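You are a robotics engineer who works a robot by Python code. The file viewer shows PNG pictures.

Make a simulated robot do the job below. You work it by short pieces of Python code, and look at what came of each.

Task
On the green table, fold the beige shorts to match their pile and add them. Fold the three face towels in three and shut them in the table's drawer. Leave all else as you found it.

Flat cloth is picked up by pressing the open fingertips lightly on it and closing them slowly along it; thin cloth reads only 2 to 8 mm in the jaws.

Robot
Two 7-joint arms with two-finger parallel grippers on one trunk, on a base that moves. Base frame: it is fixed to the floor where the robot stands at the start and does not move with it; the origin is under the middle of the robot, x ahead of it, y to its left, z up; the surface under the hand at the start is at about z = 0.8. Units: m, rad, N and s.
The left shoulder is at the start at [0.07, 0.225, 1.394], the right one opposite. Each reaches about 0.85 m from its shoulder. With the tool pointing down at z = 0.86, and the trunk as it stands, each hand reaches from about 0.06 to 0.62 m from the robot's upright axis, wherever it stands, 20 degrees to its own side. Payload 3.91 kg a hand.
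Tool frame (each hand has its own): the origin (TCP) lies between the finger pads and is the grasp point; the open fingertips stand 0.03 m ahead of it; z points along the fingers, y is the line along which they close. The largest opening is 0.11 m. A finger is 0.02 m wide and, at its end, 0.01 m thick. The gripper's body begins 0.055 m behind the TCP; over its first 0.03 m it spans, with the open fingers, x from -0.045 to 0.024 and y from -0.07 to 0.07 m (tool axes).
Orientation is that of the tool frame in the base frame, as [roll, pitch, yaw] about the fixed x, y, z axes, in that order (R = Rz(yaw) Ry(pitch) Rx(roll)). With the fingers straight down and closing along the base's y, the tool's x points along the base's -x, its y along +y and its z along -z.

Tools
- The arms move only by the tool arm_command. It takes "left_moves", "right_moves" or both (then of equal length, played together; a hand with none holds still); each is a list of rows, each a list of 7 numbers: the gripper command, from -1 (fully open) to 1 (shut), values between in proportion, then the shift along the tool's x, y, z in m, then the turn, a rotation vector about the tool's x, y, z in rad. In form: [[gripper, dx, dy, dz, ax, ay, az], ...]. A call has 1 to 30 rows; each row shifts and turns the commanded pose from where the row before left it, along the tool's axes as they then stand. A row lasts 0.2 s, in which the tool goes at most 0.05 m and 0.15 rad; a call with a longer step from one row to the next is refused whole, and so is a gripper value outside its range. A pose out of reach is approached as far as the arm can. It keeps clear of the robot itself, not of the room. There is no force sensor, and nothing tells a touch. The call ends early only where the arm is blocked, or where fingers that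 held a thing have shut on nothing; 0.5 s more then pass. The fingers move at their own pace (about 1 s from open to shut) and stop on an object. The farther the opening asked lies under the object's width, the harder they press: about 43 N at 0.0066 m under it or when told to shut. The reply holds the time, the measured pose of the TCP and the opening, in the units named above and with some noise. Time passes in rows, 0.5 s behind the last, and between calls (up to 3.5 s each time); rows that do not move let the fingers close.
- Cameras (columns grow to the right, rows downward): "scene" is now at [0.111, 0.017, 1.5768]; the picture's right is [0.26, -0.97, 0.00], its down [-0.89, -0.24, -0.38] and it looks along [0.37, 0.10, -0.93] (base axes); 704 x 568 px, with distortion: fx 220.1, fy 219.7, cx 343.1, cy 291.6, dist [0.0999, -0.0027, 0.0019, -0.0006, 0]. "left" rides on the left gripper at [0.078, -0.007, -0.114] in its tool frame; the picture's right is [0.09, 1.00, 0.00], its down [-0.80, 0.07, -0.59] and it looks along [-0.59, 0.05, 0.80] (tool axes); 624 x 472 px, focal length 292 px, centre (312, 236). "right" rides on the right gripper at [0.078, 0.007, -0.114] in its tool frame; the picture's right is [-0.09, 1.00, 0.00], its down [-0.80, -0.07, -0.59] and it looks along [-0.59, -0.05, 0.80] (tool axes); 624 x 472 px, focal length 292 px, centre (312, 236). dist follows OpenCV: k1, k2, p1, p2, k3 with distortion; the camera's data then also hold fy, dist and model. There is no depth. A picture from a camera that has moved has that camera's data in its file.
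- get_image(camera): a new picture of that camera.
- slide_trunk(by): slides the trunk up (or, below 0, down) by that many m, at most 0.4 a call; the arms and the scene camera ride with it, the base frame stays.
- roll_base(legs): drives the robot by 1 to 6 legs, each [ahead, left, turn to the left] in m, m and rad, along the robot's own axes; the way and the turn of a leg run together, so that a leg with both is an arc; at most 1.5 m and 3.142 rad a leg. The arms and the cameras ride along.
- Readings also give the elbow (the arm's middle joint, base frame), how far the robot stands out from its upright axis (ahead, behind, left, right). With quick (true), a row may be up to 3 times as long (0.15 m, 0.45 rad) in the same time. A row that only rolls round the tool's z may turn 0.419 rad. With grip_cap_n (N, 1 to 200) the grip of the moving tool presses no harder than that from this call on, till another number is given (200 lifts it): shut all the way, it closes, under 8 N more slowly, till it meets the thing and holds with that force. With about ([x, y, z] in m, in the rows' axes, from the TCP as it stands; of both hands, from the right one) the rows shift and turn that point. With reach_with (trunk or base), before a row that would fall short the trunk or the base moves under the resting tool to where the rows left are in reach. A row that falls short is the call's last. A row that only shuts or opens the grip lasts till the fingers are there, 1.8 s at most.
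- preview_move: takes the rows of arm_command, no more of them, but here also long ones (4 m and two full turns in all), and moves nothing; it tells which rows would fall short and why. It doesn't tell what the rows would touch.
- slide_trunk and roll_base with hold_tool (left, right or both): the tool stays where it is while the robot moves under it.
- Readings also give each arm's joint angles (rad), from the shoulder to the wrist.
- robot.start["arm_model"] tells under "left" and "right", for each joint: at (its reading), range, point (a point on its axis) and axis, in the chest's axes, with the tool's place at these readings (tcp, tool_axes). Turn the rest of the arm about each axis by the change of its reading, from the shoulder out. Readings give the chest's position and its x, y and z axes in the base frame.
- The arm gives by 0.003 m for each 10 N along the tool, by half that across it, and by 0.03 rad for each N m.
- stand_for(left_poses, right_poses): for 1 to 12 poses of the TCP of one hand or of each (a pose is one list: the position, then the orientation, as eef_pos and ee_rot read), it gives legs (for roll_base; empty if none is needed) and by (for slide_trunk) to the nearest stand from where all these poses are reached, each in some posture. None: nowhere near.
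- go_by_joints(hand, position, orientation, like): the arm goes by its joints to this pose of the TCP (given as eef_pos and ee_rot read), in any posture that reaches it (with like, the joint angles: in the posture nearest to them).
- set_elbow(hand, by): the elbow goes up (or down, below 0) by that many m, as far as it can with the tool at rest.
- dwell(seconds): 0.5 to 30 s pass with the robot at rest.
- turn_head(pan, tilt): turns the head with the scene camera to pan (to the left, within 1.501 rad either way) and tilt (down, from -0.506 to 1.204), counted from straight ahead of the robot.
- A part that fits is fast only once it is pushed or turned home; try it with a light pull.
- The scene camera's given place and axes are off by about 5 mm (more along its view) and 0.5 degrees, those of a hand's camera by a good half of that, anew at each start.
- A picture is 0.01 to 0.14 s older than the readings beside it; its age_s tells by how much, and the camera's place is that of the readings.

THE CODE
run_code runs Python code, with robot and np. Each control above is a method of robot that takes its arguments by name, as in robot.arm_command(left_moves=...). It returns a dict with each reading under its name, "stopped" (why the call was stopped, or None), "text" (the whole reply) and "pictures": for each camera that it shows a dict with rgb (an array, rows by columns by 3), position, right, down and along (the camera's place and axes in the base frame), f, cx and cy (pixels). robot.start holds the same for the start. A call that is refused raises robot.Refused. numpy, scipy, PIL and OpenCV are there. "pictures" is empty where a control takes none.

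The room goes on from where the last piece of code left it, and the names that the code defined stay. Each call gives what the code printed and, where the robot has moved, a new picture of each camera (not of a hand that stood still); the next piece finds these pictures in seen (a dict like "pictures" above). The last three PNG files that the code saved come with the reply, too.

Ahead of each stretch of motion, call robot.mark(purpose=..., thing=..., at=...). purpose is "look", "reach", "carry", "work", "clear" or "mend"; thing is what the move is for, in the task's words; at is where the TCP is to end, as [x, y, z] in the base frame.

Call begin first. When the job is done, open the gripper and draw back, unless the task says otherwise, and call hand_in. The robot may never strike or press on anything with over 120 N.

Request:
begin()

```text
The code runs in /workdir/runs/start0.
time_s: 0.0
left_eef_pos: [0.4175, 0.4077, 0.9524]
left_ee_rot: [-3.14, -0.002, 3.14]
left_gripper_width: 0.1101
left_joint angles: [0.042, 0.012, 0.501, 1.719, -0.047, -1.761, -0.456]
left_elbow: [0.1, 0.238, 1.095]
right_eef_pos: [0.3073, 0.0055, 0.8637]
right_ee_rot: [-3.14, -0.002, 3.14]
right_gripper_width: 0.1101
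right_joint angles: [0.07, 0.098, -0.684, 1.536, -1.223, -1.445, 1.902]
right_elbow: [0.106, -0.242, 1.096]
trunk travel left (down, up): [-0.889, 0.051]
robot x, y, heading: [-0.0015, -0.0042, -0.002]
stands out: [0.47, 0.26, 0.48, 0.31]
chest position: [0.0037, 0.0015, 1.3939]
chest axes: [[1.0, 0.0, -0.0026], [0.0, 1.0, -0.0011], [0.0026, 0.0011, 1.0]]
head pan, tilt: [0.262, 1.178]
at 0 s; pictures: scene, right, left
```

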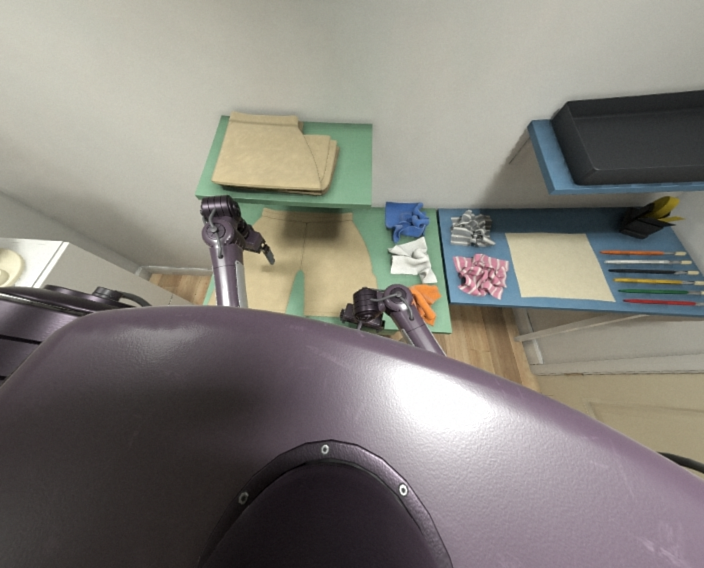

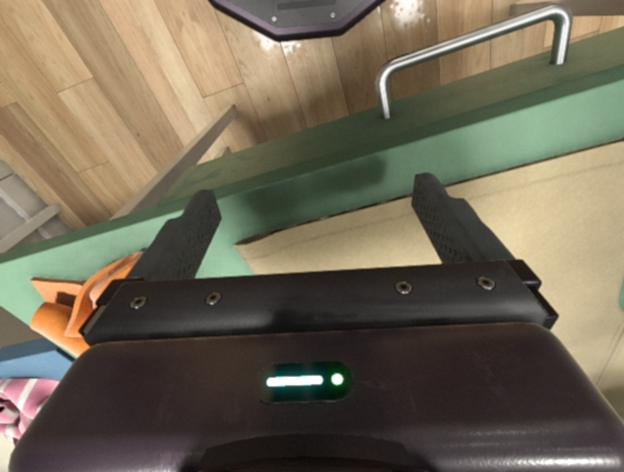

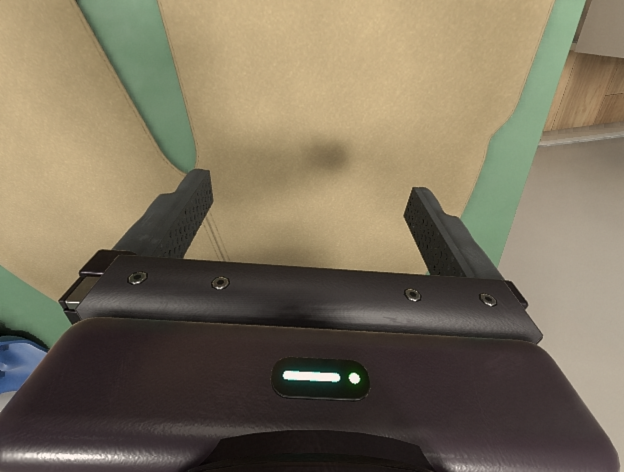

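```python
import cv2, json
from PIL import Image
print(robot.start.keys())
for k,v in robot.start['pictures'].items():
    print(k,{a:(b if a!='rgb' else b.shape) for a,b in v.items()})
print(json.dumps(robot.start['arm_model'],default=str))
S0=robot.start['pictures']
im=S0['scene']['rgb']
c=im[90:360,170:530]
Image.fromarray(cv2.resize(c,None,fx=4,fy=4,interpolation=cv2.INTER_CUBIC)).save('a.png')
```

```text
dict_keys(['stopped', 'text', 'time_s', 'left_eef_pos', 'left_ee_rot', 'left_gripper_width', 'left_joint angles', 'left_elbow', 'right_eef_pos', 'right_ee_rot', 'right_gripper_width', 'right_joint angles', 'right_elbow', 'trunk travel left (down, up)', 'robot x, y, heading', 'stands out', 'chest position', 'chest axes', 'head pan, tilt', 'pictures', 'arm_model'])
scene {'position': array([0.111 , 0.017 , 1.5768]), 'right': array([ 2.596e-01, -9.657e-01,  4.000e-04]), 'down': array([-0.8933, -0.2402, -0.3798]), 'along': array([ 0.3669,  0.0983, -0.9251]), 'f': 220.1, 'cx': 343.1, 'cy': 291.6, 'fy': 219.7, 'dist': array([ 0.0999, -0.0027,  0.0019, -0.0006,  0.    ]), 'model': 'radial', 'age_s': 0.034, 'rgb': (568, 704, 3)}
right {'position': array([0.23  , 0.0126, 0.9774]), 'right': array([ 0.0892,  0.996 , -0.001 ]), 'down': array([ 0.8007, -0.0712,  0.5949]), 'along': array([ 0.5925, -0.0538, -0.8038]), 'f': 291.7, 'cx': 312.0, 'cy': 236.0, 'age_s': 0.054, 'rgb': (472, 624, 3)}
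left {'position': array([0.3395, 0.4016, 1.0662]), 'right': array([-0.0864,  0.9963, -0.0016]), 'down': array([0.8008, 0.0703, 0.5949]), 'along': array([ 0.5927,  0.0501, -0.8039]), 'f': 291.7, 'cx': 312.0, 'cy': 236.0, 'age_s': 0.034, 'rgb': (472, 624, 3)}
{"left": {"at": [0.04171, 0.01152, 0.50056, 1.72002, -0.04677, -1.76174, -0.45623], "range": [[-1.15192, 2.96706], [-0.40143, 2.56563], [-2.56563, 2.56563], [0.03491, 2.51327], [-1.46608, 1.46608], [-2.00713, 2.00713], [-3.00197, 3.00197]], "point": [[0.0663, 0.1535, 0.0005], [0.0663, 0.2235, 0.0006], [0.0703, 0.2246, -0.0893], [0.0972, 0.2369, -0.2982], [0.3457, 0.3732, -0.2628], [0.4118, 0.4056, -0.2483], [0.412, 0.4056, -0.3033]], "axis": [[0.0, -1.0, -0.0011], [0.999, 0.0, 0.0444], [-0.0444, -0.0126, 0.9989], [0.4798, -0.8773, 0.0102], [-0.1741, -0.0838, 0.9812], [0.4391, -0.8984, 0.0012], [-0.0036, -0.0004, 1.0]], "slides": [false, false, false, false, false, false, false], "tcp": [0.4125, 0.4057, -0.4383], "tool_axes": [[-1.0, 0.0016, -0.0036], [0.0016, 1.0, 0.0005], [0.0036, 0.0004, -1.0]]}, "right": {"at": [0.06929, 0.09739, -0.68452, 1.53589, -1.22278, -1.44478, 1.90311], "range": [[-1.15192, 2.96706], [-0.40143, 2.56563], [-2.56563, 2.56563], [0.03491, 2.51327], [-1.46608, 1.46608], [-2.00713, 2.00713], [-3.00197, 3.00197]], "point": [[0.0663, -0.1565, 0.0002], [0.0663, -0.2265, 0.0001], [0.0728, -0.2352, -0.0892], [0.1033, -0.2428, -0.2978], [0.3262, -0.0669, -0.329], [0.3021, 0.0035, -0.3384], [0.3023, 0.0036, -0.3934]], "axis": [[0.0, -1.0, -0.0011], [-0.9974, 0.0001, -0.0718], [0.0714, -0.0962, -0.9928], [0.6253, -0.7712, 0.1198], [0.0443, -0.1181, -0.992], [0.9457, 0.325, 0.0035], [0.0035, 0.0007, -1.0]], "slides": [false, false, false, false, false, false, false], "tcp": [0.3027, 0.0037, -0.5284], "tool_axes":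 [[-1.0, 0.0013, -0.0035], [0.0013, 1.0, 0.0007], [0.0035, 0.0007, -1.0]]}}
at 0 s; pictures: a.png
```

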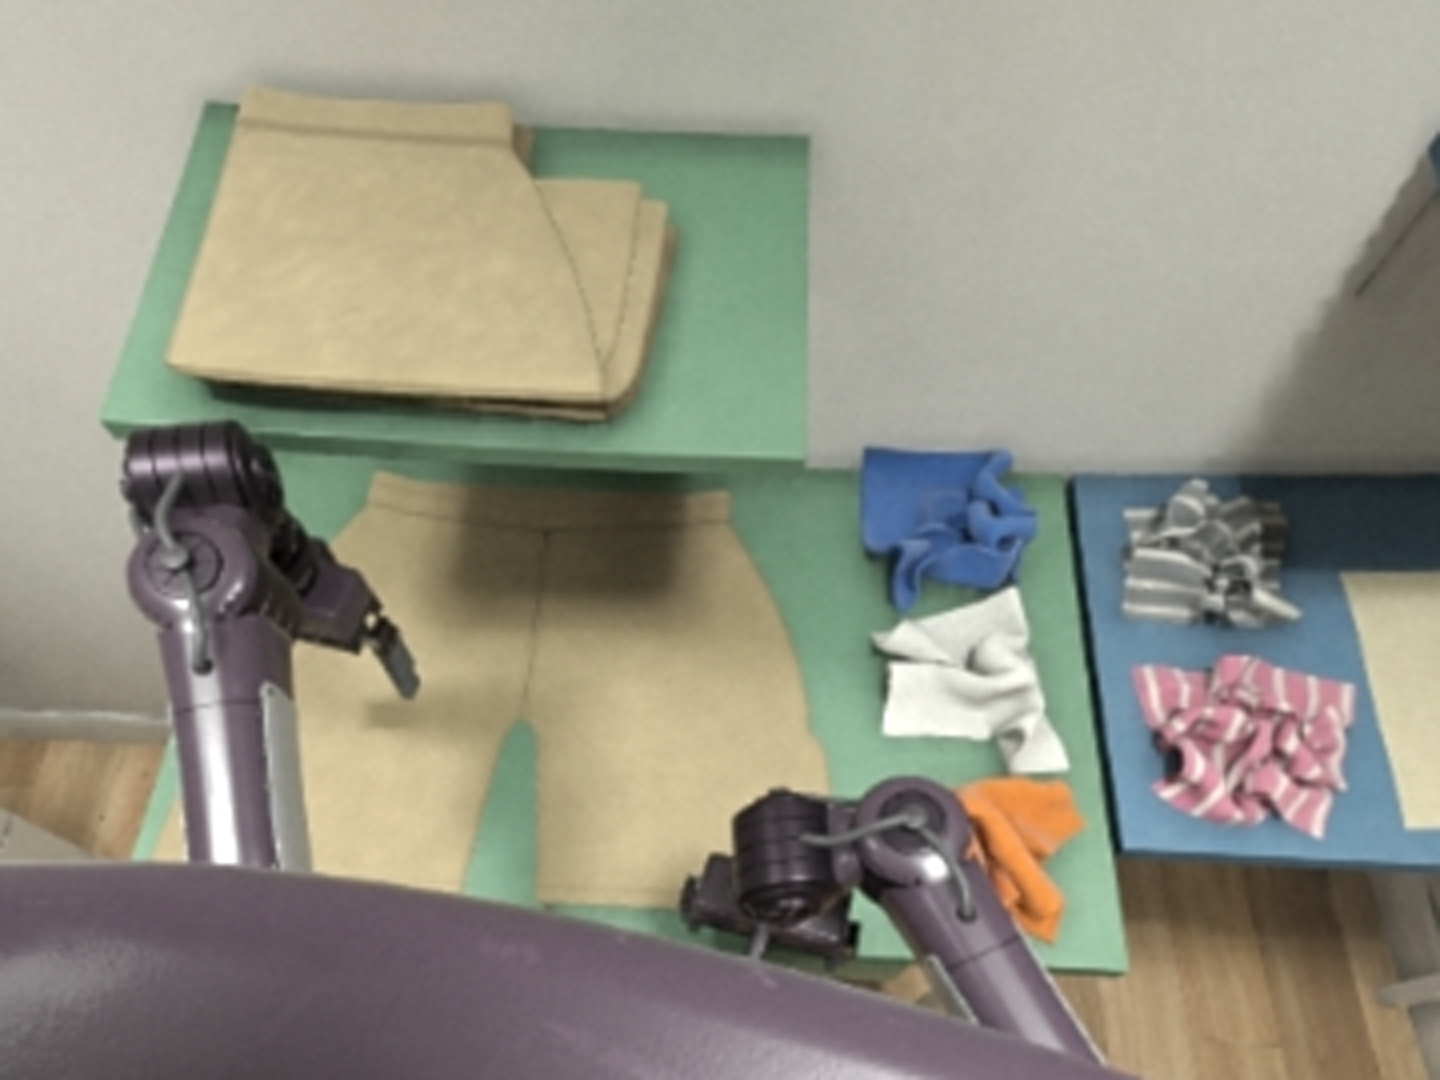

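```python
from scipy.spatial.transform import Rotation as Rot
def Kd(p):
    K=np.array([[p['f'],0,p['cx']],[0,p.get('fy',p['f']),p['cy']],[0,0,1.]])
    d=np.array(p.get('dist',np.zeros(5)),float)
    return K,d
def Rc(p): return np.array([p['right'],p['down'],p['along']],float)
def ray(p,u,v):
    K,d=Kd(p)
    x=cv2.undistortPointsIter(np.array([[[u,v]]],float),K,d,None,None,(3,100,1e-9))[0,0]
    r=Rc(p).T@np.array([x[0],x[1],1.]); return r/np.linalg.norm(r)
def onz(p,u,v,z):
    r=ray(p,u,v); o=np.array(p['position']); return o+r*(z-o[2])/r[2]
def proj(p,P):
    P=np.atleast_2d(np.array(P,float)); K,d=Kd(p)
    Q=(P-np.array(p['position']))@Rc(p).T
    x=Q[:,0]/Q[:,2];y=Q[:,1]/Q[:,2];r2=x*x+y*y
    k=1+d[0]*r2+d[1]*r2*r2+d[4]*r2**3
    xd=x*k+2*d[2]*x*y+d[3]*(r2+2*x*x); yd=y*k+d[2]*(r2+2*y*y)+2*d[3]*x*y
    uv=np.stack([K[0,0]*xd+K[0,2],K[1,1]*yd+K[1,2]],1)
    uv[(Q[:,2]<=0.01)|(r2>9)]=-1e4
    return uv
def tri(obs):
    A=np.zeros((3,3));b=np.zeros(3);L=[]
    for p,u,v in obs:
        r=ray(p,u,v);M=np.eye(3)-np.outer(r,r);A+=M;b+=M@np.array(p['position']);L.append((M,np.array(p['position'])))
    X=np.linalg.solve(A,b);return X,[round(float(np.linalg.norm(M@(X-o))),4) for M,o in L]
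np.set_printoptions(precision=4,suppress=True)
s=S0['scene']
def c4(u,v): return (170+(u+.5)/4-.5,90+(v+.5)/4-.5)
for n,q in dict(tfr=(1127,968),tbr=(1070,477),tleft=(135,858),waistL=(374,473),waistR=(729,492),crotch=(522,720),hemRin=(541,905)).items():
    print(n,onz(s,*c4(*q),0.8))
print(tri([(s,*c4(522,720)),(S0['left'],188,174)]))
r=S0['right']
print(onz(r,0,262,.8),onz(r,623,88,.8),onz(r,237,243,.8))
```

```text
tfr [ 0.3719 -0.302   0.8   ]
tbr [ 0.9042 -0.1955  0.8   ]
tleft [0.2422 0.5718 0.8   ]
waistL [0.7129 0.542  0.8   ]
waistR [0.7943 0.1602 0.8   ]
crotch [0.466  0.2883 0.8   ]
hemRin [0.2909 0.2088 0.8   ]
(array([0.4697, 0.2896, 0.7974]), [0.0023, 0.0023])
[ 0.3645 -0.2537  0.8   ] [0.2751 0.18   0.8   ] [ 0.3623 -0.0574  0.8   ]
at 0 s; pictures: none, as the robot has not moved
```

```python
TH=np.radians(11.5)
def RT(): return np.array([[np.cos(TH),-np.sin(TH),0],[np.sin(TH),np.cos(TH),0],[0,0,1]])
def W(q): return RT()@np.array(q,float)      # table axes -> base
def T(P): return RT().T@np.array(P,float)    # base -> table axes
def ortho(p,z,u0,u1,v0,v1,res=0.001,grid=0.05,name=None,marks=()):
    us=np.arange(u1,u0,-res);vs=np.arange(v1,v0,-res)
    U,V=np.meshgrid(us,vs,indexing='ij')
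    P=np.stack([U.ravel(),V.ravel(),np.full(U.size,z)],1)@RT().T
    uv=proj(p,P).astype(np.float32)
    o=cv2.remap(p['rgb'],uv[:,0].reshape(U.shape),uv[:,1].reshape(U.shape),cv2.INTER_CUBIC)
    o=np.ascontiguousarray(o)
    if grid:
        ov=o.copy()
        for g in np.arange(np.ceil(u0/grid)*grid,u1,grid):
            y=int(round((u1-g)/res));cv2.line(ov,(0,y),(o.shape[1],y),(255,255,255),1)
        for g in np.arange(np.ceil(v0/grid)*grid,v1,grid):
            x=int(round((v1-g)/res));cv2.line(ov,(x,0),(x,o.shape[0]),(255,255,255),1)
        o=cv2.addWeighted(o,.8,ov,.2,0)
        for g in np.arange(np.ceil(u0/grid)*grid,u1,grid):
            y=int(round((u1-g)/res));cv2.putText(o,'%.2f'%g,(2,y+4),0,.42,(255,0,0),1,cv2.LINE_AA)
        for g in np.arange(np.ceil(v0/grid)*grid,v1,grid):
            x=int(round((v1-g)/res));cv2.putText(o,'%.2f'%g,(x-17,12),0,.42,(255,0,0),1,cv2.LINE_AA)
    for m in marks:
        cv2.circle(o,(int(round((v1-m[1])/res)),int(round((u1-m[0])/res))),4,(255,0,255),1)
    if name: Image.fromarray(o).save(name)
    return o
def crop(p,x0,y0,x1,y1,k,name):
    Image.fromarray(cv2.resize(p['rgb'][y0:y1,x0:x1],None,fx=k,fy=k,interpolation=cv2.INTER_CUBIC)).save(name)
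ortho(s,0.8,0.2,1.0,-0.55,0.7,0.0009,name='a.png')
ortho(S0['left'],0.8,0.2,1.0,-0.2,0.7,0.0009,name='b.png')
ortho(S0['right'],0.8,0.1,0.6,-0.45,0.4,0.0009,name='c.png');
```

```text
at 0 s; pictures: a.png, b.png, c.png
```

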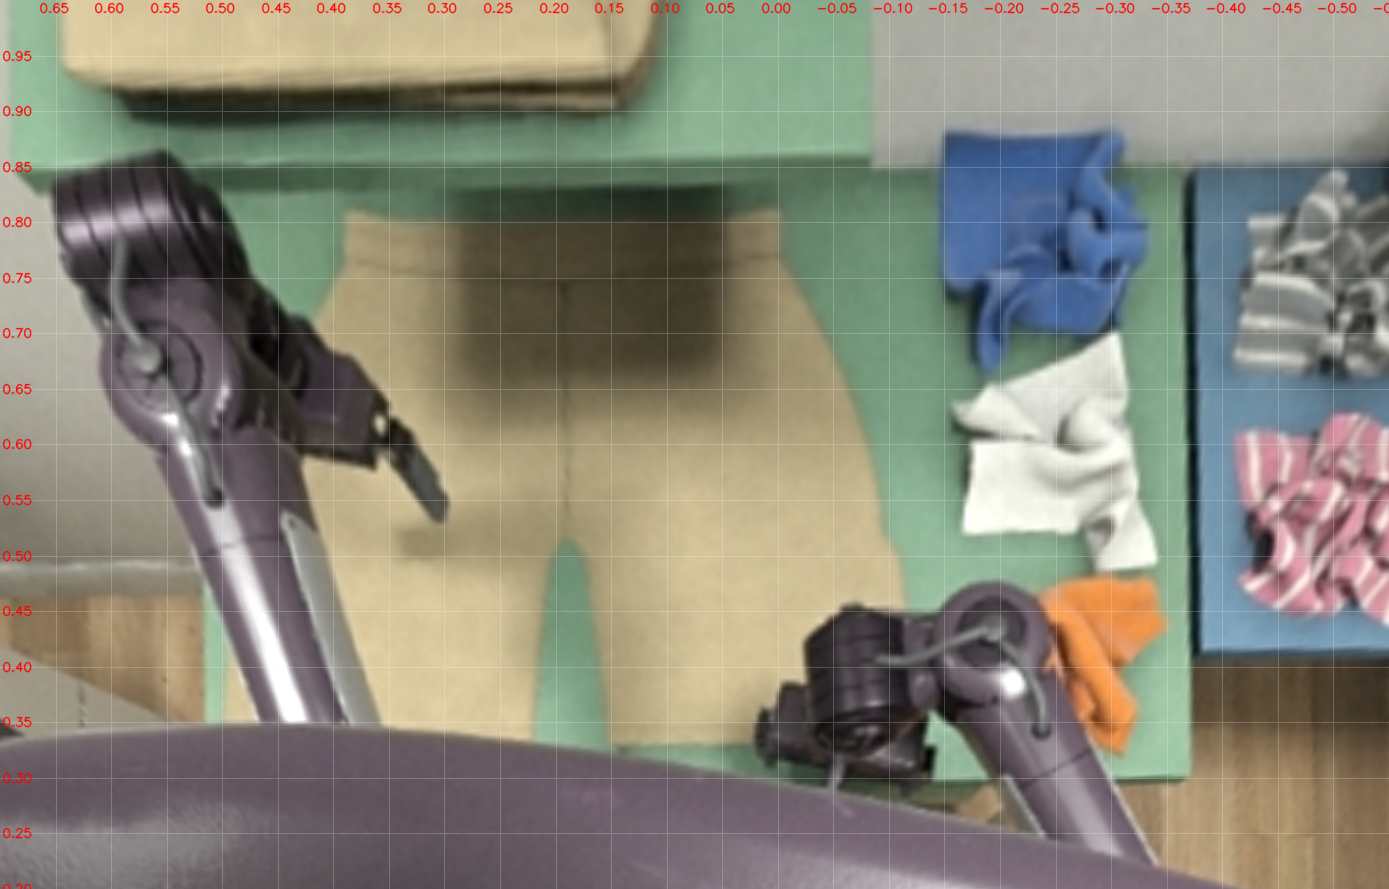

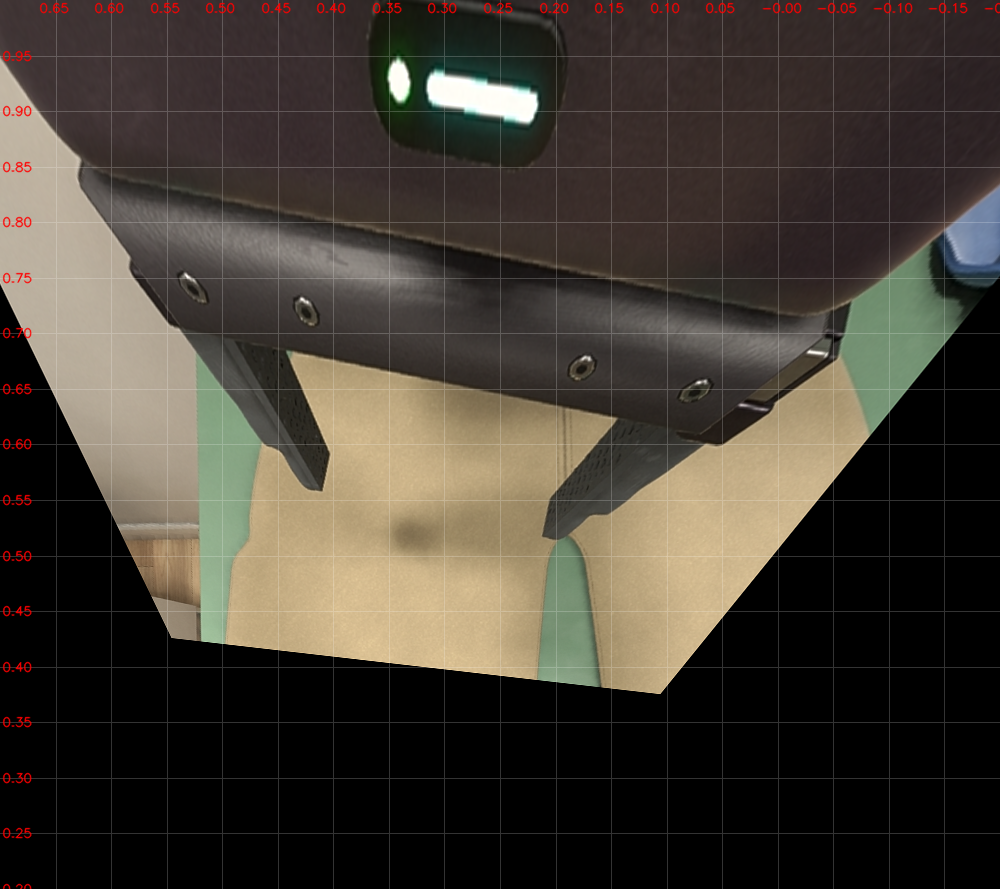

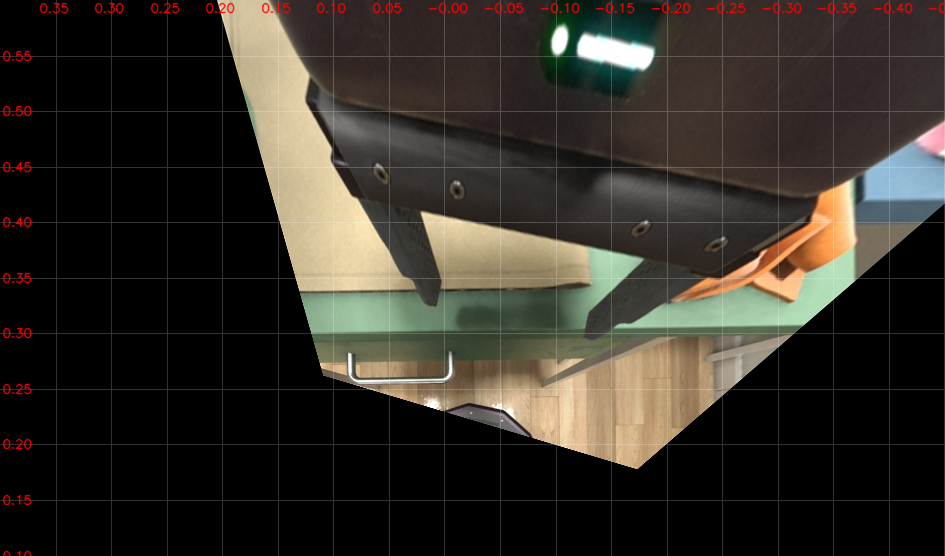

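```python
TH=np.radians(12.1)
def onu(p,u,v,U):
    r=T(ray(p,u,v));o=T(p['position']);return o+r*(U-o[0])/r[0]
def tz(p,u,v,z): return T(onz(p,u,v,z))
for n,q in dict(tfr=(1127,968),tbr=(1070,477),tb2=(830,469),tleft=(135,858),waistL=(374,473),waistR=(729,492),crotch=(522,720),hemRin=(541,905)).items():
    print(n,tz(s,*c4(*q),0.8))
print(tz(r,0,262,.8),tz(r,623,68,.8),tz(r,237,243,.8))
for U in (0.85,0.87):
    print(U,[onu(s,*c4(*q),U) for q in [(207,102),(809,138)]])
for z in (1.05,1.1,1.15):
    print(z,[tz(s,*c4(*q),z) for q in [(207,102),(809,138),(103,417),(806,458)]])
crop(s,185,100,385,220,7,'a.png')
crop(s,370,190,470,340,8,'b.png')
```

```text
tfr [ 0.3003 -0.3732  0.8   ]
tbr [ 0.8432 -0.3807  0.8   ]
tb2 [ 0.8469 -0.121   0.8   ]
tleft [0.3567 0.5083 0.8   ]
waistL [0.8107 0.3806 0.8   ]
waistR [ 0.8102 -0.0099  0.8   ]
crotch [0.516  0.1842 0.8   ]
hemRin [0.3282 0.1432 0.8   ]
[ 0.3032 -0.3245  0.8   ] [0.2958 0.1154 0.8   ] [ 0.3422 -0.1321  0.8   ]
0.85 [array([0.85  , 0.3944, 1.1227]), array([ 0.85  , -0.0561,  1.1236])]
0.87 [array([0.87  , 0.4052, 1.1104]), array([ 0.87  , -0.0574,  1.1114])]
1.05 [array([0.9681, 0.4586, 1.05  ]), array([ 0.9699, -0.0641,  1.05  ]), array([0.6194, 0.4571, 1.05  ]), array([ 0.6202, -0.066 ,  1.05  ])]
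1.1 [array([0.8869, 0.4144, 1.1   ]), array([ 0.8885, -0.0586,  1.1   ]), array([0.5712, 0.4131, 1.1   ]), array([ 0.5719, -0.0604,  1.1   ])]
1.15 [array([0.8056, 0.3702, 1.15  ]), array([ 0.8071, -0.0532,  1.15  ]), array([0.5231, 0.3691, 1.15  ]), array([ 0.5237, -0.0547,  1.15  ])]
at 0 s; pictures: a.png, b.png
```

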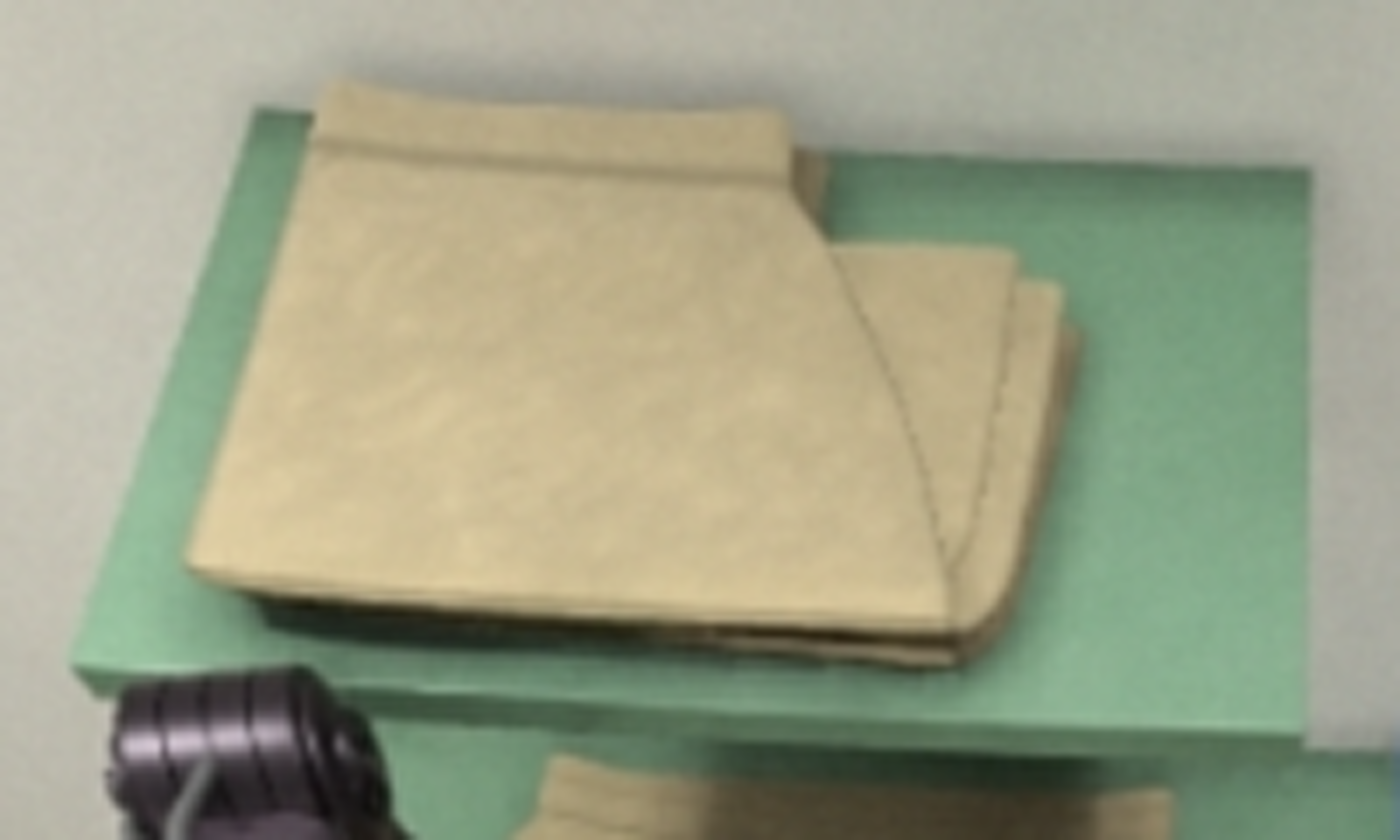

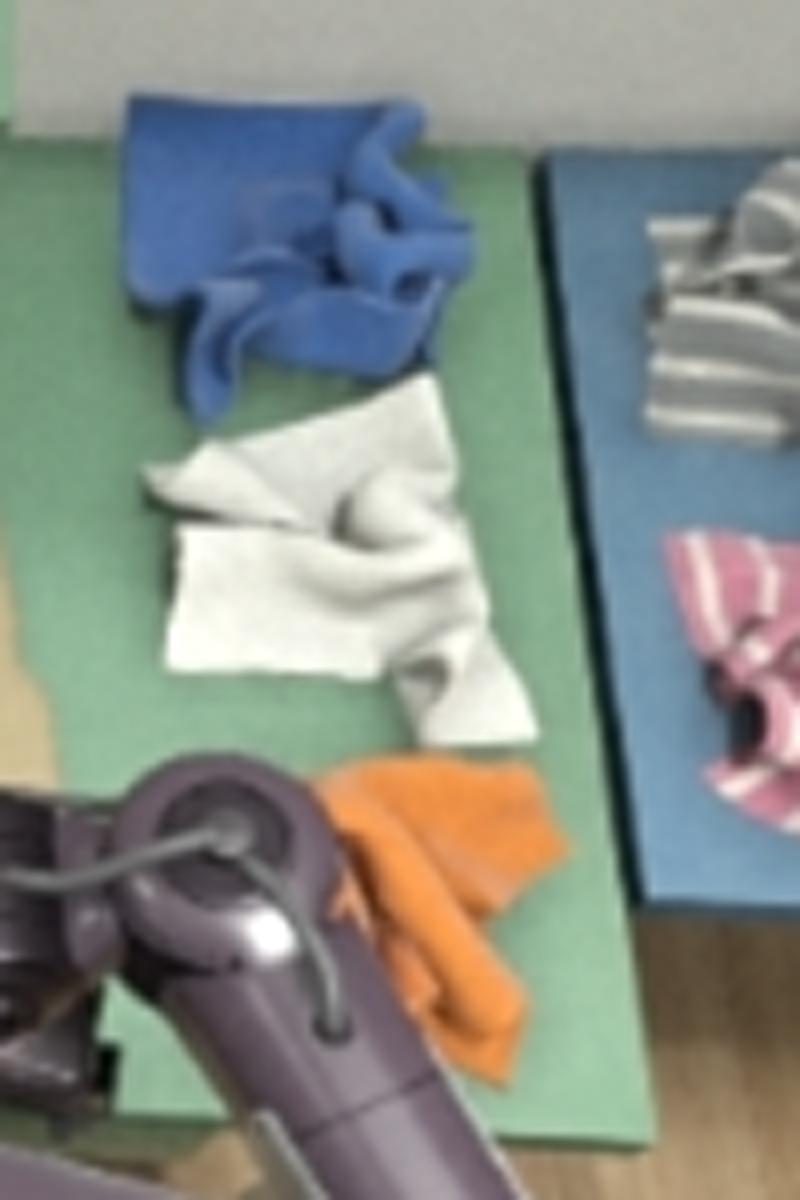

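```python
import time
ortho(s,1.17,0.45,0.92,-0.1,0.48,0.0005,name='a.png')
crop(s,0,200,240,340,5,'b.png')
for q in [(138,272),(195,303),(170,271),(535,365),(545,400)]: print(q,tz(s,*q,0.0))
for z in (0.8,0.9,1.0): print(z,tz(s,65,240,z),tz(s,35,285,z))
print([m for m in dir(robot) if not m.startswith('_')])
help(robot.arm_command)
```

```text
(138, 272) [0.8405 1.5616 0.    ]
(195, 303) [0.6147 1.098  0.    ]
(170, 271) [0.8623 1.3503 0.    ]
(535, 365) [ 0.3163 -1.2267  0.    ]
(545, 400) [ 0.1205 -1.22    0.    ]
0.8 [0.5866 1.0491 0.8   ] [0.4035 1.0474 0.8   ]
0.9 [0.5255 0.9132 0.9   ] [0.3659 0.9117 0.9   ]
1.0 [0.4644 0.7773 1.    ] [0.3284 0.776  1.    ]
['Refused', 'start']
Help on function call in module __main__:

call(**given)
at 0 s; pictures: a.png, b.png
```

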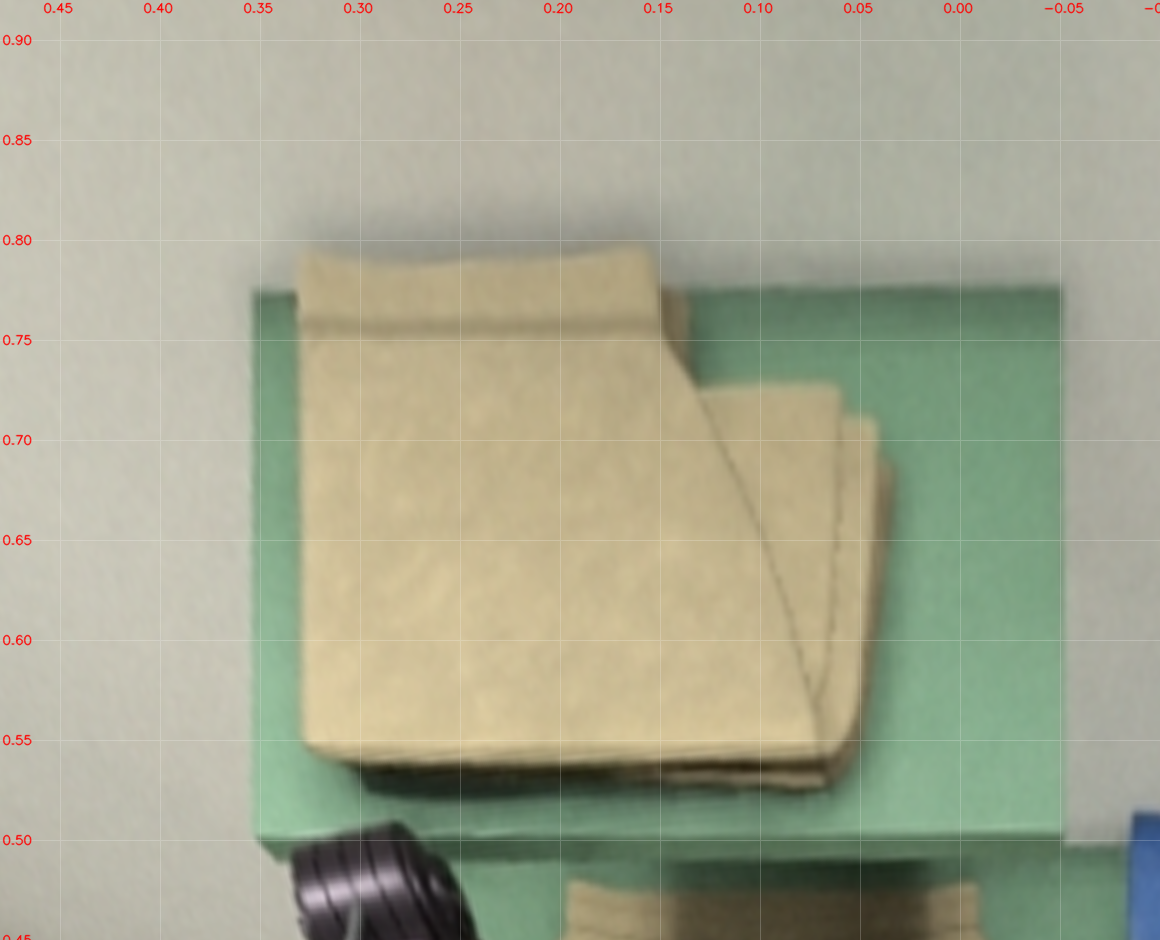

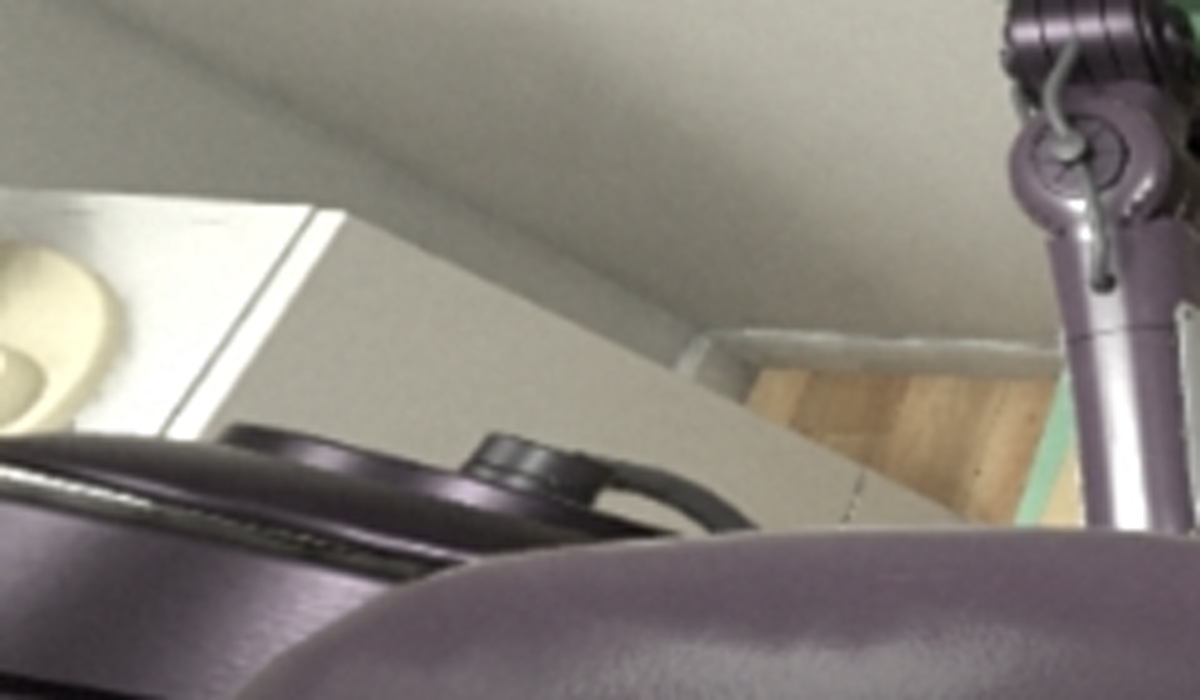

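```python
from scipy.optimize import least_squares
from scipy.interpolate import PchipInterpolator, CubicSpline
AM=robot.start['arm_model']
ST={'r':robot.start}
def upd(r):
    if 'left_eef_pos' in r: ST['r']=r
    return r
def pose(h,r=None):
    r=r or ST['r']; return T(r[h+'_eef_pos']), RT().T@Rot.from_euler('xyz',r[h+'_ee_rot']).as_matrix()
def base(r=None):
    r=r or ST['r']; b=r['robot x, y, heading']; q=T([b[0],b[1],0]); return np.array([q[0],q[1],b[2]-TH])
def Rz(a): return Rot.from_euler('z',a,degrees=True).as_matrix()
def Rx(a): return Rot.from_euler('x',a,degrees=True).as_matrix()
def Ry(a): return Rot.from_euler('y',a,degrees=True).as_matrix()
DOWN=np.diag([-1.,1,-1])
def ori(yaw=0,tilt=0,roll=0):
    # table axes. yaw about vertical; tilt about the closing axis (fingers swing away from the camera side); roll about tool z
    return Rz(yaw)@Ry(-tilt)@DOWN@Rz(roll)
def fk(h,q):
    m=AM[h];R=np.eye(3);t=np.zeros(3);pts=[]
    for i in range(7):
        p=np.array(m['point'][i]);a=np.array(m['axis'][i]);a=a/np.linalg.norm(a)
        pts.append(R@p+t)
        Ri=Rot.from_rotvec(a*(q[i]-m['at'][i])).as_matrix()
        t=R@(p-Ri@p)+t;R=R@Ri
    return R@np.array(m['tcp'])+t,R@np.array(m['tool_axes']).T,np.array(pts)
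def ik(h,P,R,b,cz,q0=None,w=0.01):
    Rb=Rz(np.degrees(b[2]));o=np.array([b[0],b[1],cz])+Rb@np.array([0.005,0.005,0])
    Pl=Rb.T@(np.array(P)-o);Rl=Rb.T@R
    lo,hi=np.array(AM[h]['range']).T
    q0=np.clip(np.array(AM[h]['at'] if q0 is None else q0,float),lo+.03,hi-.03)
    def f(q):
        p,r_,_=fk(h,q);return np.r_[(p-Pl)*10,Rot.from_matrix(Rl.T@r_).as_rotvec()*2,w*(q-q0)]
    so=least_squares(f,q0,bounds=(lo+.02,hi-.02))
    p,r_,pts=fk(h,so.x)
    return so.x,np.linalg.norm(p-Pl),np.linalg.norm(Rot.from_matrix(Rl.T@r_).as_rotvec()),pts@Rb.T+o
def show(h,P,R,b,cz,q0=None):
    q,e,ea,pts=ik(h,P,R,b,cz,q0)
    print(h,np.round(P,2),'q',np.round(q,2),'err %.3f %.2f'%(e,ea),'elb',np.round(pts[3],2),'j5',np.round(pts[4],2),'j6',np.round(pts[5],2));return q
print(pose('left'),base())
qn={'left':[0.3,0.3,0,1.3,0,-1.3,0],'right':[0.3,0.3,0,1.3,0,-1.3,0]}
for hd,v0,v1 in [(25,0.15,-0.15),(15,0.18,-0.15),(0,0.25,-0.15)]:
  print(hd)
  b0=np.array([0.04,v0,np.radians(hd)]);b1=np.array([0.04,v1,np.radians(hd)])
  q=show('right',[0.77,0.355,0.825],ori(0,45),b0,1.22,qn['right'])
  show('right',[0.77,0.015,0.83],Rx(40)@ori(0,45),b1,1.22,q)
  q=show('left',[0.37,0.47,0.83],ori(0,0),b0,1.22,qn['left'])
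  show('left',[0.37,-0.10,0.83],ori(0,0),b1,1.22,q)
  q=show('left',[0.37,0.49,0.83],ori(-90,45),b0,1.22,qn['left'])
  show('left',[0.37,-0.12,0.83],ori(-90,-20),b1,1.22,q)
```

```text
(array([0.4937, 0.3111, 0.9524]), array([[-0.9774,  0.2112, -0.0023],
       [ 0.2112,  0.9774, -0.0011],
       [ 0.002 , -0.0016, -1.    ]])) [-0.0023 -0.0038 -0.2132]
25
right [0.77 0.36 0.82] q [ 0.8  -0.15 -0.52  0.61  0.54 -0.83  0.46] err 0.000 0.00 elb [0.38 0.12 1.03] j5 [0.56 0.33 0.96] j6 [0.64 0.35 0.96]
right [0.77 0.02 0.83] q [ 0.43 -0.08  0.01  1.13 -0.06 -0.57  0.78] err 0.000 0.00 elb [ 0.32 -0.24  0.96] j5 [ 0.57 -0.11  0.93] j6 [ 0.64 -0.07  0.93]
left [0.37 0.47 0.83] q [ 0.01 -0.02 -0.19  1.89 -0.06 -1.9  -0.19] err 0.000 0.00 elb [0.03 0.39 0.92] j5 [0.3  0.46 1.  ] j6 [0.37 0.47 1.02]
left [ 0.37 -0.1   0.83] q [ 0.09 -0.1  -0.93  1.76  0.06 -1.89  0.44] err 0.000 0.00 elb [0.06 0.06 0.93] j5 [ 0.31 -0.07  1.  ] j6 [ 0.37 -0.1   1.02]
left [0.37 0.49 0.83] q [ 0.2  -0.38  0.39  1.61  0.29 -1.99 -2.5 ] err 0.034 0.23 elb [0.12 0.32 0.95] j5 [0.32 0.53 0.96] j6 [0.36 0.59 0.96]
left [ 0.37 -0.12  0.83] q [ 0.32 -0.12 -1.21  1.58  0.   -1.99 -0.83] err 0.008 0.05 elb [0.12 0.08 0.94] j5 [ 0.32 -0.12  0.99] j6 [ 0.37 -0.18  1.  ]
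15
right [0.77 0.36 0.82] q [ 0.94 -0.3  -0.63  0.34  0.38 -0.74  0.62] err 0.000 0.00 elb [0.37 0.14 1.07] j5 [0.57 0.33 0.97] j6 [0.64 0.35 0.96]
right [0.77 0.02 0.83] q [ 0.59 -0.14 -0.22  0.88 -0.05 -0.48  0.87] err 0.000 0.00 elb [ 0.33 -0.25  0.98] j5 [ 0.57 -0.11  0.94] j6 [ 0.64 -0.07  0.93]
left [0.37 0.47 0.83] q [-0.14  0.02 -0.11  2.05  0.01 -1.91 -0.16] err 0.000 0.00 elb [0.03 0.42 0.92] j5 [0.3  0.46 1.  ] j6 [0.37 0.47 1.02]
left [ 0.37 -0.1   0.83] q [ 0.02  0.   -0.82  1.89  0.06 -1.9   0.5 ] err 0.000 0.00 elb [0.07 0.08 0.92] j5 [ 0.31 -0.07  1.  ] j6 [ 0.37 -0.1   1.02]
left [0.37 0.49 0.83] q [ 0.05 -0.38  0.41  1.83  0.42 -1.99 -2.57] err 0.032 0.26 elb [0.11 0.33 0.94] j5 [0.32 0.51 0.96] j6 [0.35 0.58 0.96]
left [ 0.37 -0.12  0.83] q [ 0.26  0.02 -1.11  1.72  0.   -1.99 -0.77] err 0.012 0.09 elb [0.14 0.1  0.93] j5 [ 0.32 -0.12  0.98] j6 [ 0.36 -0.17  1.  ]
0
right [0.77 0.36 0.82] q [ 1.04 -0.38 -1.09  0.25 -0.07 -0.67  1.17] err 0.008 0.02 elb [0.35 0.16 1.09] j5 [0.57 0.3  0.99] j6 [0.63 0.35 0.96]
right [0.77 0.02 0.83] q [ 1.02 -0.38 -1.    0.17 -0.13 -0.14  1.6 ] err 0.008 0.01 elb [ 0.35 -0.24  1.09] j5 [ 0.58 -0.12  0.97] j6 [ 0.63 -0.08  0.94]
left [0.37 0.47 0.83] q [-0.37  0.06 -0.07  2.24  0.11 -1.87 -0.01] err 0.000 0.00 elb [0.02 0.5  0.93] j5 [0.3  0.47 1.  ] j6 [0.37 0.47 1.02]
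left [ 0.37 -0.1   0.83] q [-0.13  0.12 -0.63  2.08  0.08 -1.9   0.56] err 0.000 0.00 elb [0.09 0.1  0.92] j5 [ 0.31 -0.06  1.  ] j6 [ 0.37 -0.1   1.02]
left [0.37 0.49 0.83] q [-0.2  -0.38  0.36  2.09  0.74 -1.99 -2.67] err 0.025 0.26 elb [0.07 0.37 0.94] j5 [0.33 0.5  0.97] j6 [0.35 0.57 0.97]
left [ 0.37 -0.12  0.83] q [ 0.11  0.21 -0.92  1.93  0.   -1.99 -0.68] err 0.015 0.12 elb [0.16 0.13 0.93] j5 [ 0.32 -0.11  0.98] j6 [ 0.36 -0.17  1.  ]
at 0 s; pictures: none, as the robot has not moved
```

```python
def segd(a,b,c,d):
    t=np.linspace(0,1,25)[:,None];A=a+(b-a)*t;B=c+(d-c)*t
    return np.min(np.linalg.norm(A[:,None]-B[None],axis=2))
def caps(pts,P,R):
    cam=np.array(P)+R@np.array([0.078,0,-0.114])
    g=np.array(P)-R[:,2]*0.075
    return [(pts[1],pts[3],.05),(pts[3],pts[4],.045),(pts[4],pts[5],.05),(pts[5],g,.045),(g-R[:,1]*.04,g+R[:,1]*.04,.035),(g,cam,.025),(g,np.array(P)+R[:,2]*.02,.02)]
def pair(PL,RL,PR,RR,b,cz,ql=None,qr=None,pr=True):
    b=np.array([b[0],b[1],np.radians(b[2])])
    ql,el,al,pl=ik('left',PL,RL,b,cz,qn['left'] if ql is None else ql);qr,er,ar,p2=ik('right',PR,RR,b,cz,qn['right'] if qr is None else qr)
    d=min(segd(a,b_,c,d_)-r1-r2 for a,b_,r1 in caps(pl,PL,RL) for c,d_,r2 in caps(p2,PR,RR))
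    if pr:
        print(' L q',ql.round(2),'err %.3f %.2f'%(el,al),'elb',pl[3].round(2),'j5',pl[4].round(2),'j6',pl[5].round(2))
        print(' R q',qr.round(2),'err %.3f %.2f'%(er,ar),'elb',p2[3].round(2),'j5',p2[4].round(2),'j6',p2[5].round(2),'gap %.3f'%d)
    return ql,qr
print('leg foot',tz(r,235,108,0.0),tz(r,215,140,0))
for cz in (1.22,1.28):
  for b0,b1 in [((0.02,0.52,-25),(0.04,0.0,-10)),((0.02,0.48,-32),(0.04,0.02,-18))]:
    print(cz,b0,b1)
    ql,qr=pair([0.765,0.347,0.828],ori(0,45),[0.365,0.47,0.83],ori(0,0),b0,cz)
    pair([0.765,0.0,0.835],Rx(40)@ori(0,45),[0.365,-0.12,0.835],Rx(40)@ori(0,0),b1,cz,ql,qr)
```

```text
leg foot [ 0.3679 -0.334   0.    ] [ 0.4397 -0.4431  0.    ]
1.22 (0.02, 0.52, -25) (0.04, 0.0, -10)
 L q [ 0.76 -0.1  -0.47  0.7   0.53 -0.84  0.41] err 0.000 0.00 elb [0.36 0.57 1.02] j5 [0.56 0.37 0.96] j6 [0.63 0.35 0.96]
 R q [ 0.11 -0.11 -0.9   1.73  0.05 -1.89  0.42] err 0.000 0.00 elb [0.05 0.32 0.93] j5 [0.3  0.44 1.  ] j6 [0.37 0.47 1.02] gap -0.025
 L q [ 0.87 -0.16 -1.06  0.48  0.75 -1.07  0.08] err 0.000 0.00 elb [0.37 0.11 1.04] j5 [ 0.56 -0.07  0.93] j6 [ 0.63 -0.09  0.94]
 R q [-0.26 -0.38 -0.1   2.04  0.73 -1.99 -0.84] err 0.003 0.04 elb [ 0.04 -0.11  0.95] j5 [ 0.32 -0.18  0.99] j6 [ 0.36 -0.24  0.98] gap 0.107
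1.22 (0.02, 0.48, -32) (0.04, 0.02, -18)
 L q [ 0.53  0.1  -0.34  1.08  0.57 -0.95  0.31] err 0.000 0.00 elb [0.36 0.57 0.97] j5 [0.56 0.37 0.95] j6 [0.63 0.35 0.96]
 R q [ 0.15 -0.25 -1.05  1.56  0.05 -1.85  0.46] err 0.000 0.00 elb [0.06 0.3  0.94] j5 [0.3  0.44 1.  ] j6 [0.37 0.47 1.02] gap -0.026
 L q [ 0.82  0.04 -1.09  0.71  0.83 -1.22  0.08] err 0.000 0.00 elb [0.39 0.14 1.02] j5 [ 0.56 -0.06  0.92] j6 [ 0.63 -0.09  0.94]
 R q [-0.2  -0.38 -0.16  1.95  0.66 -1.99 -0.82] err 0.005 0.05 elb [ 0.04 -0.09  0.94] j5 [ 0.31 -0.17  0.99] j6 [ 0.36 -0.23  0.98] gap 0.122
1.28 (0.02, 0.52, -25) (0.04, 0.0, -10)
 L q [ 0.87 -0.15 -0.52  0.33  0.4  -0.64  0.64] err 0.000 0.00 elb [0.37 0.55 1.1 ] j5 [0.56 0.37 0.98] j6 [0.63 0.35 0.96]
 R q [ 0.08 -0.09 -0.9   1.6   0.07 -1.72  0.4 ] err 0.000 0.00 elb [0.04 0.31 0.98] j5 [0.3  0.44 1.01] j6 [0.37 0.47 1.02] gap -0.012
 L q [ 0.97 -0.26 -1.41  0.12  0.04 -0.99  0.95] err 0.000 0.00 elb [0.37 0.08 1.12] j5 [ 0.58 -0.05  0.97] j6 [ 0.63 -0.09  0.94]
 R q [-0.19 -0.38 -0.03  1.83  0.98 -1.94 -1.16] err 0.000 0.00 elb [ 0.06 -0.11  1.  ] j5 [ 0.34 -0.18  1.  ] j6 [ 0.37 -0.24  0.98] gap 0.139
1.28 (0.02, 0.48, -32) (0.04, 0.02, -18)
 L q [ 0.55  0.04 -0.28  0.87  0.52 -0.76  0.35] err 0.000 0.00 elb [0.35 0.55 1.03] j5 [0.56 0.36 0.97] j6 [0.63 0.35 0.96]
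 R q [ 0.13 -0.22 -1.06  1.43  0.08 -1.69  0.43] err 0.000 0.00 elb [0.05 0.3  1.  ] j5 [0.3  0.44 1.01] j6 [0.37 0.47 1.02] gap -0.043
 L q [ 0.83 -0.13 -1.    0.31  0.7  -0.97  0.25] err 0.000 0.00 elb [0.38 0.09 1.09] j5 [ 0.56 -0.07  0.94] j6 [ 0.63 -0.09  0.94]
 R q [-0.13 -0.38 -0.08  1.74  0.88 -1.94 -1.11] err 0.000 0.00 elb [ 0.06 -0.1   1.  ] j5 [ 0.33 -0.18  1.  ] j6 [ 0.37 -0.24  0.98] gap 0.113
at 0 s; pictures: none, as the robot has not moved
```

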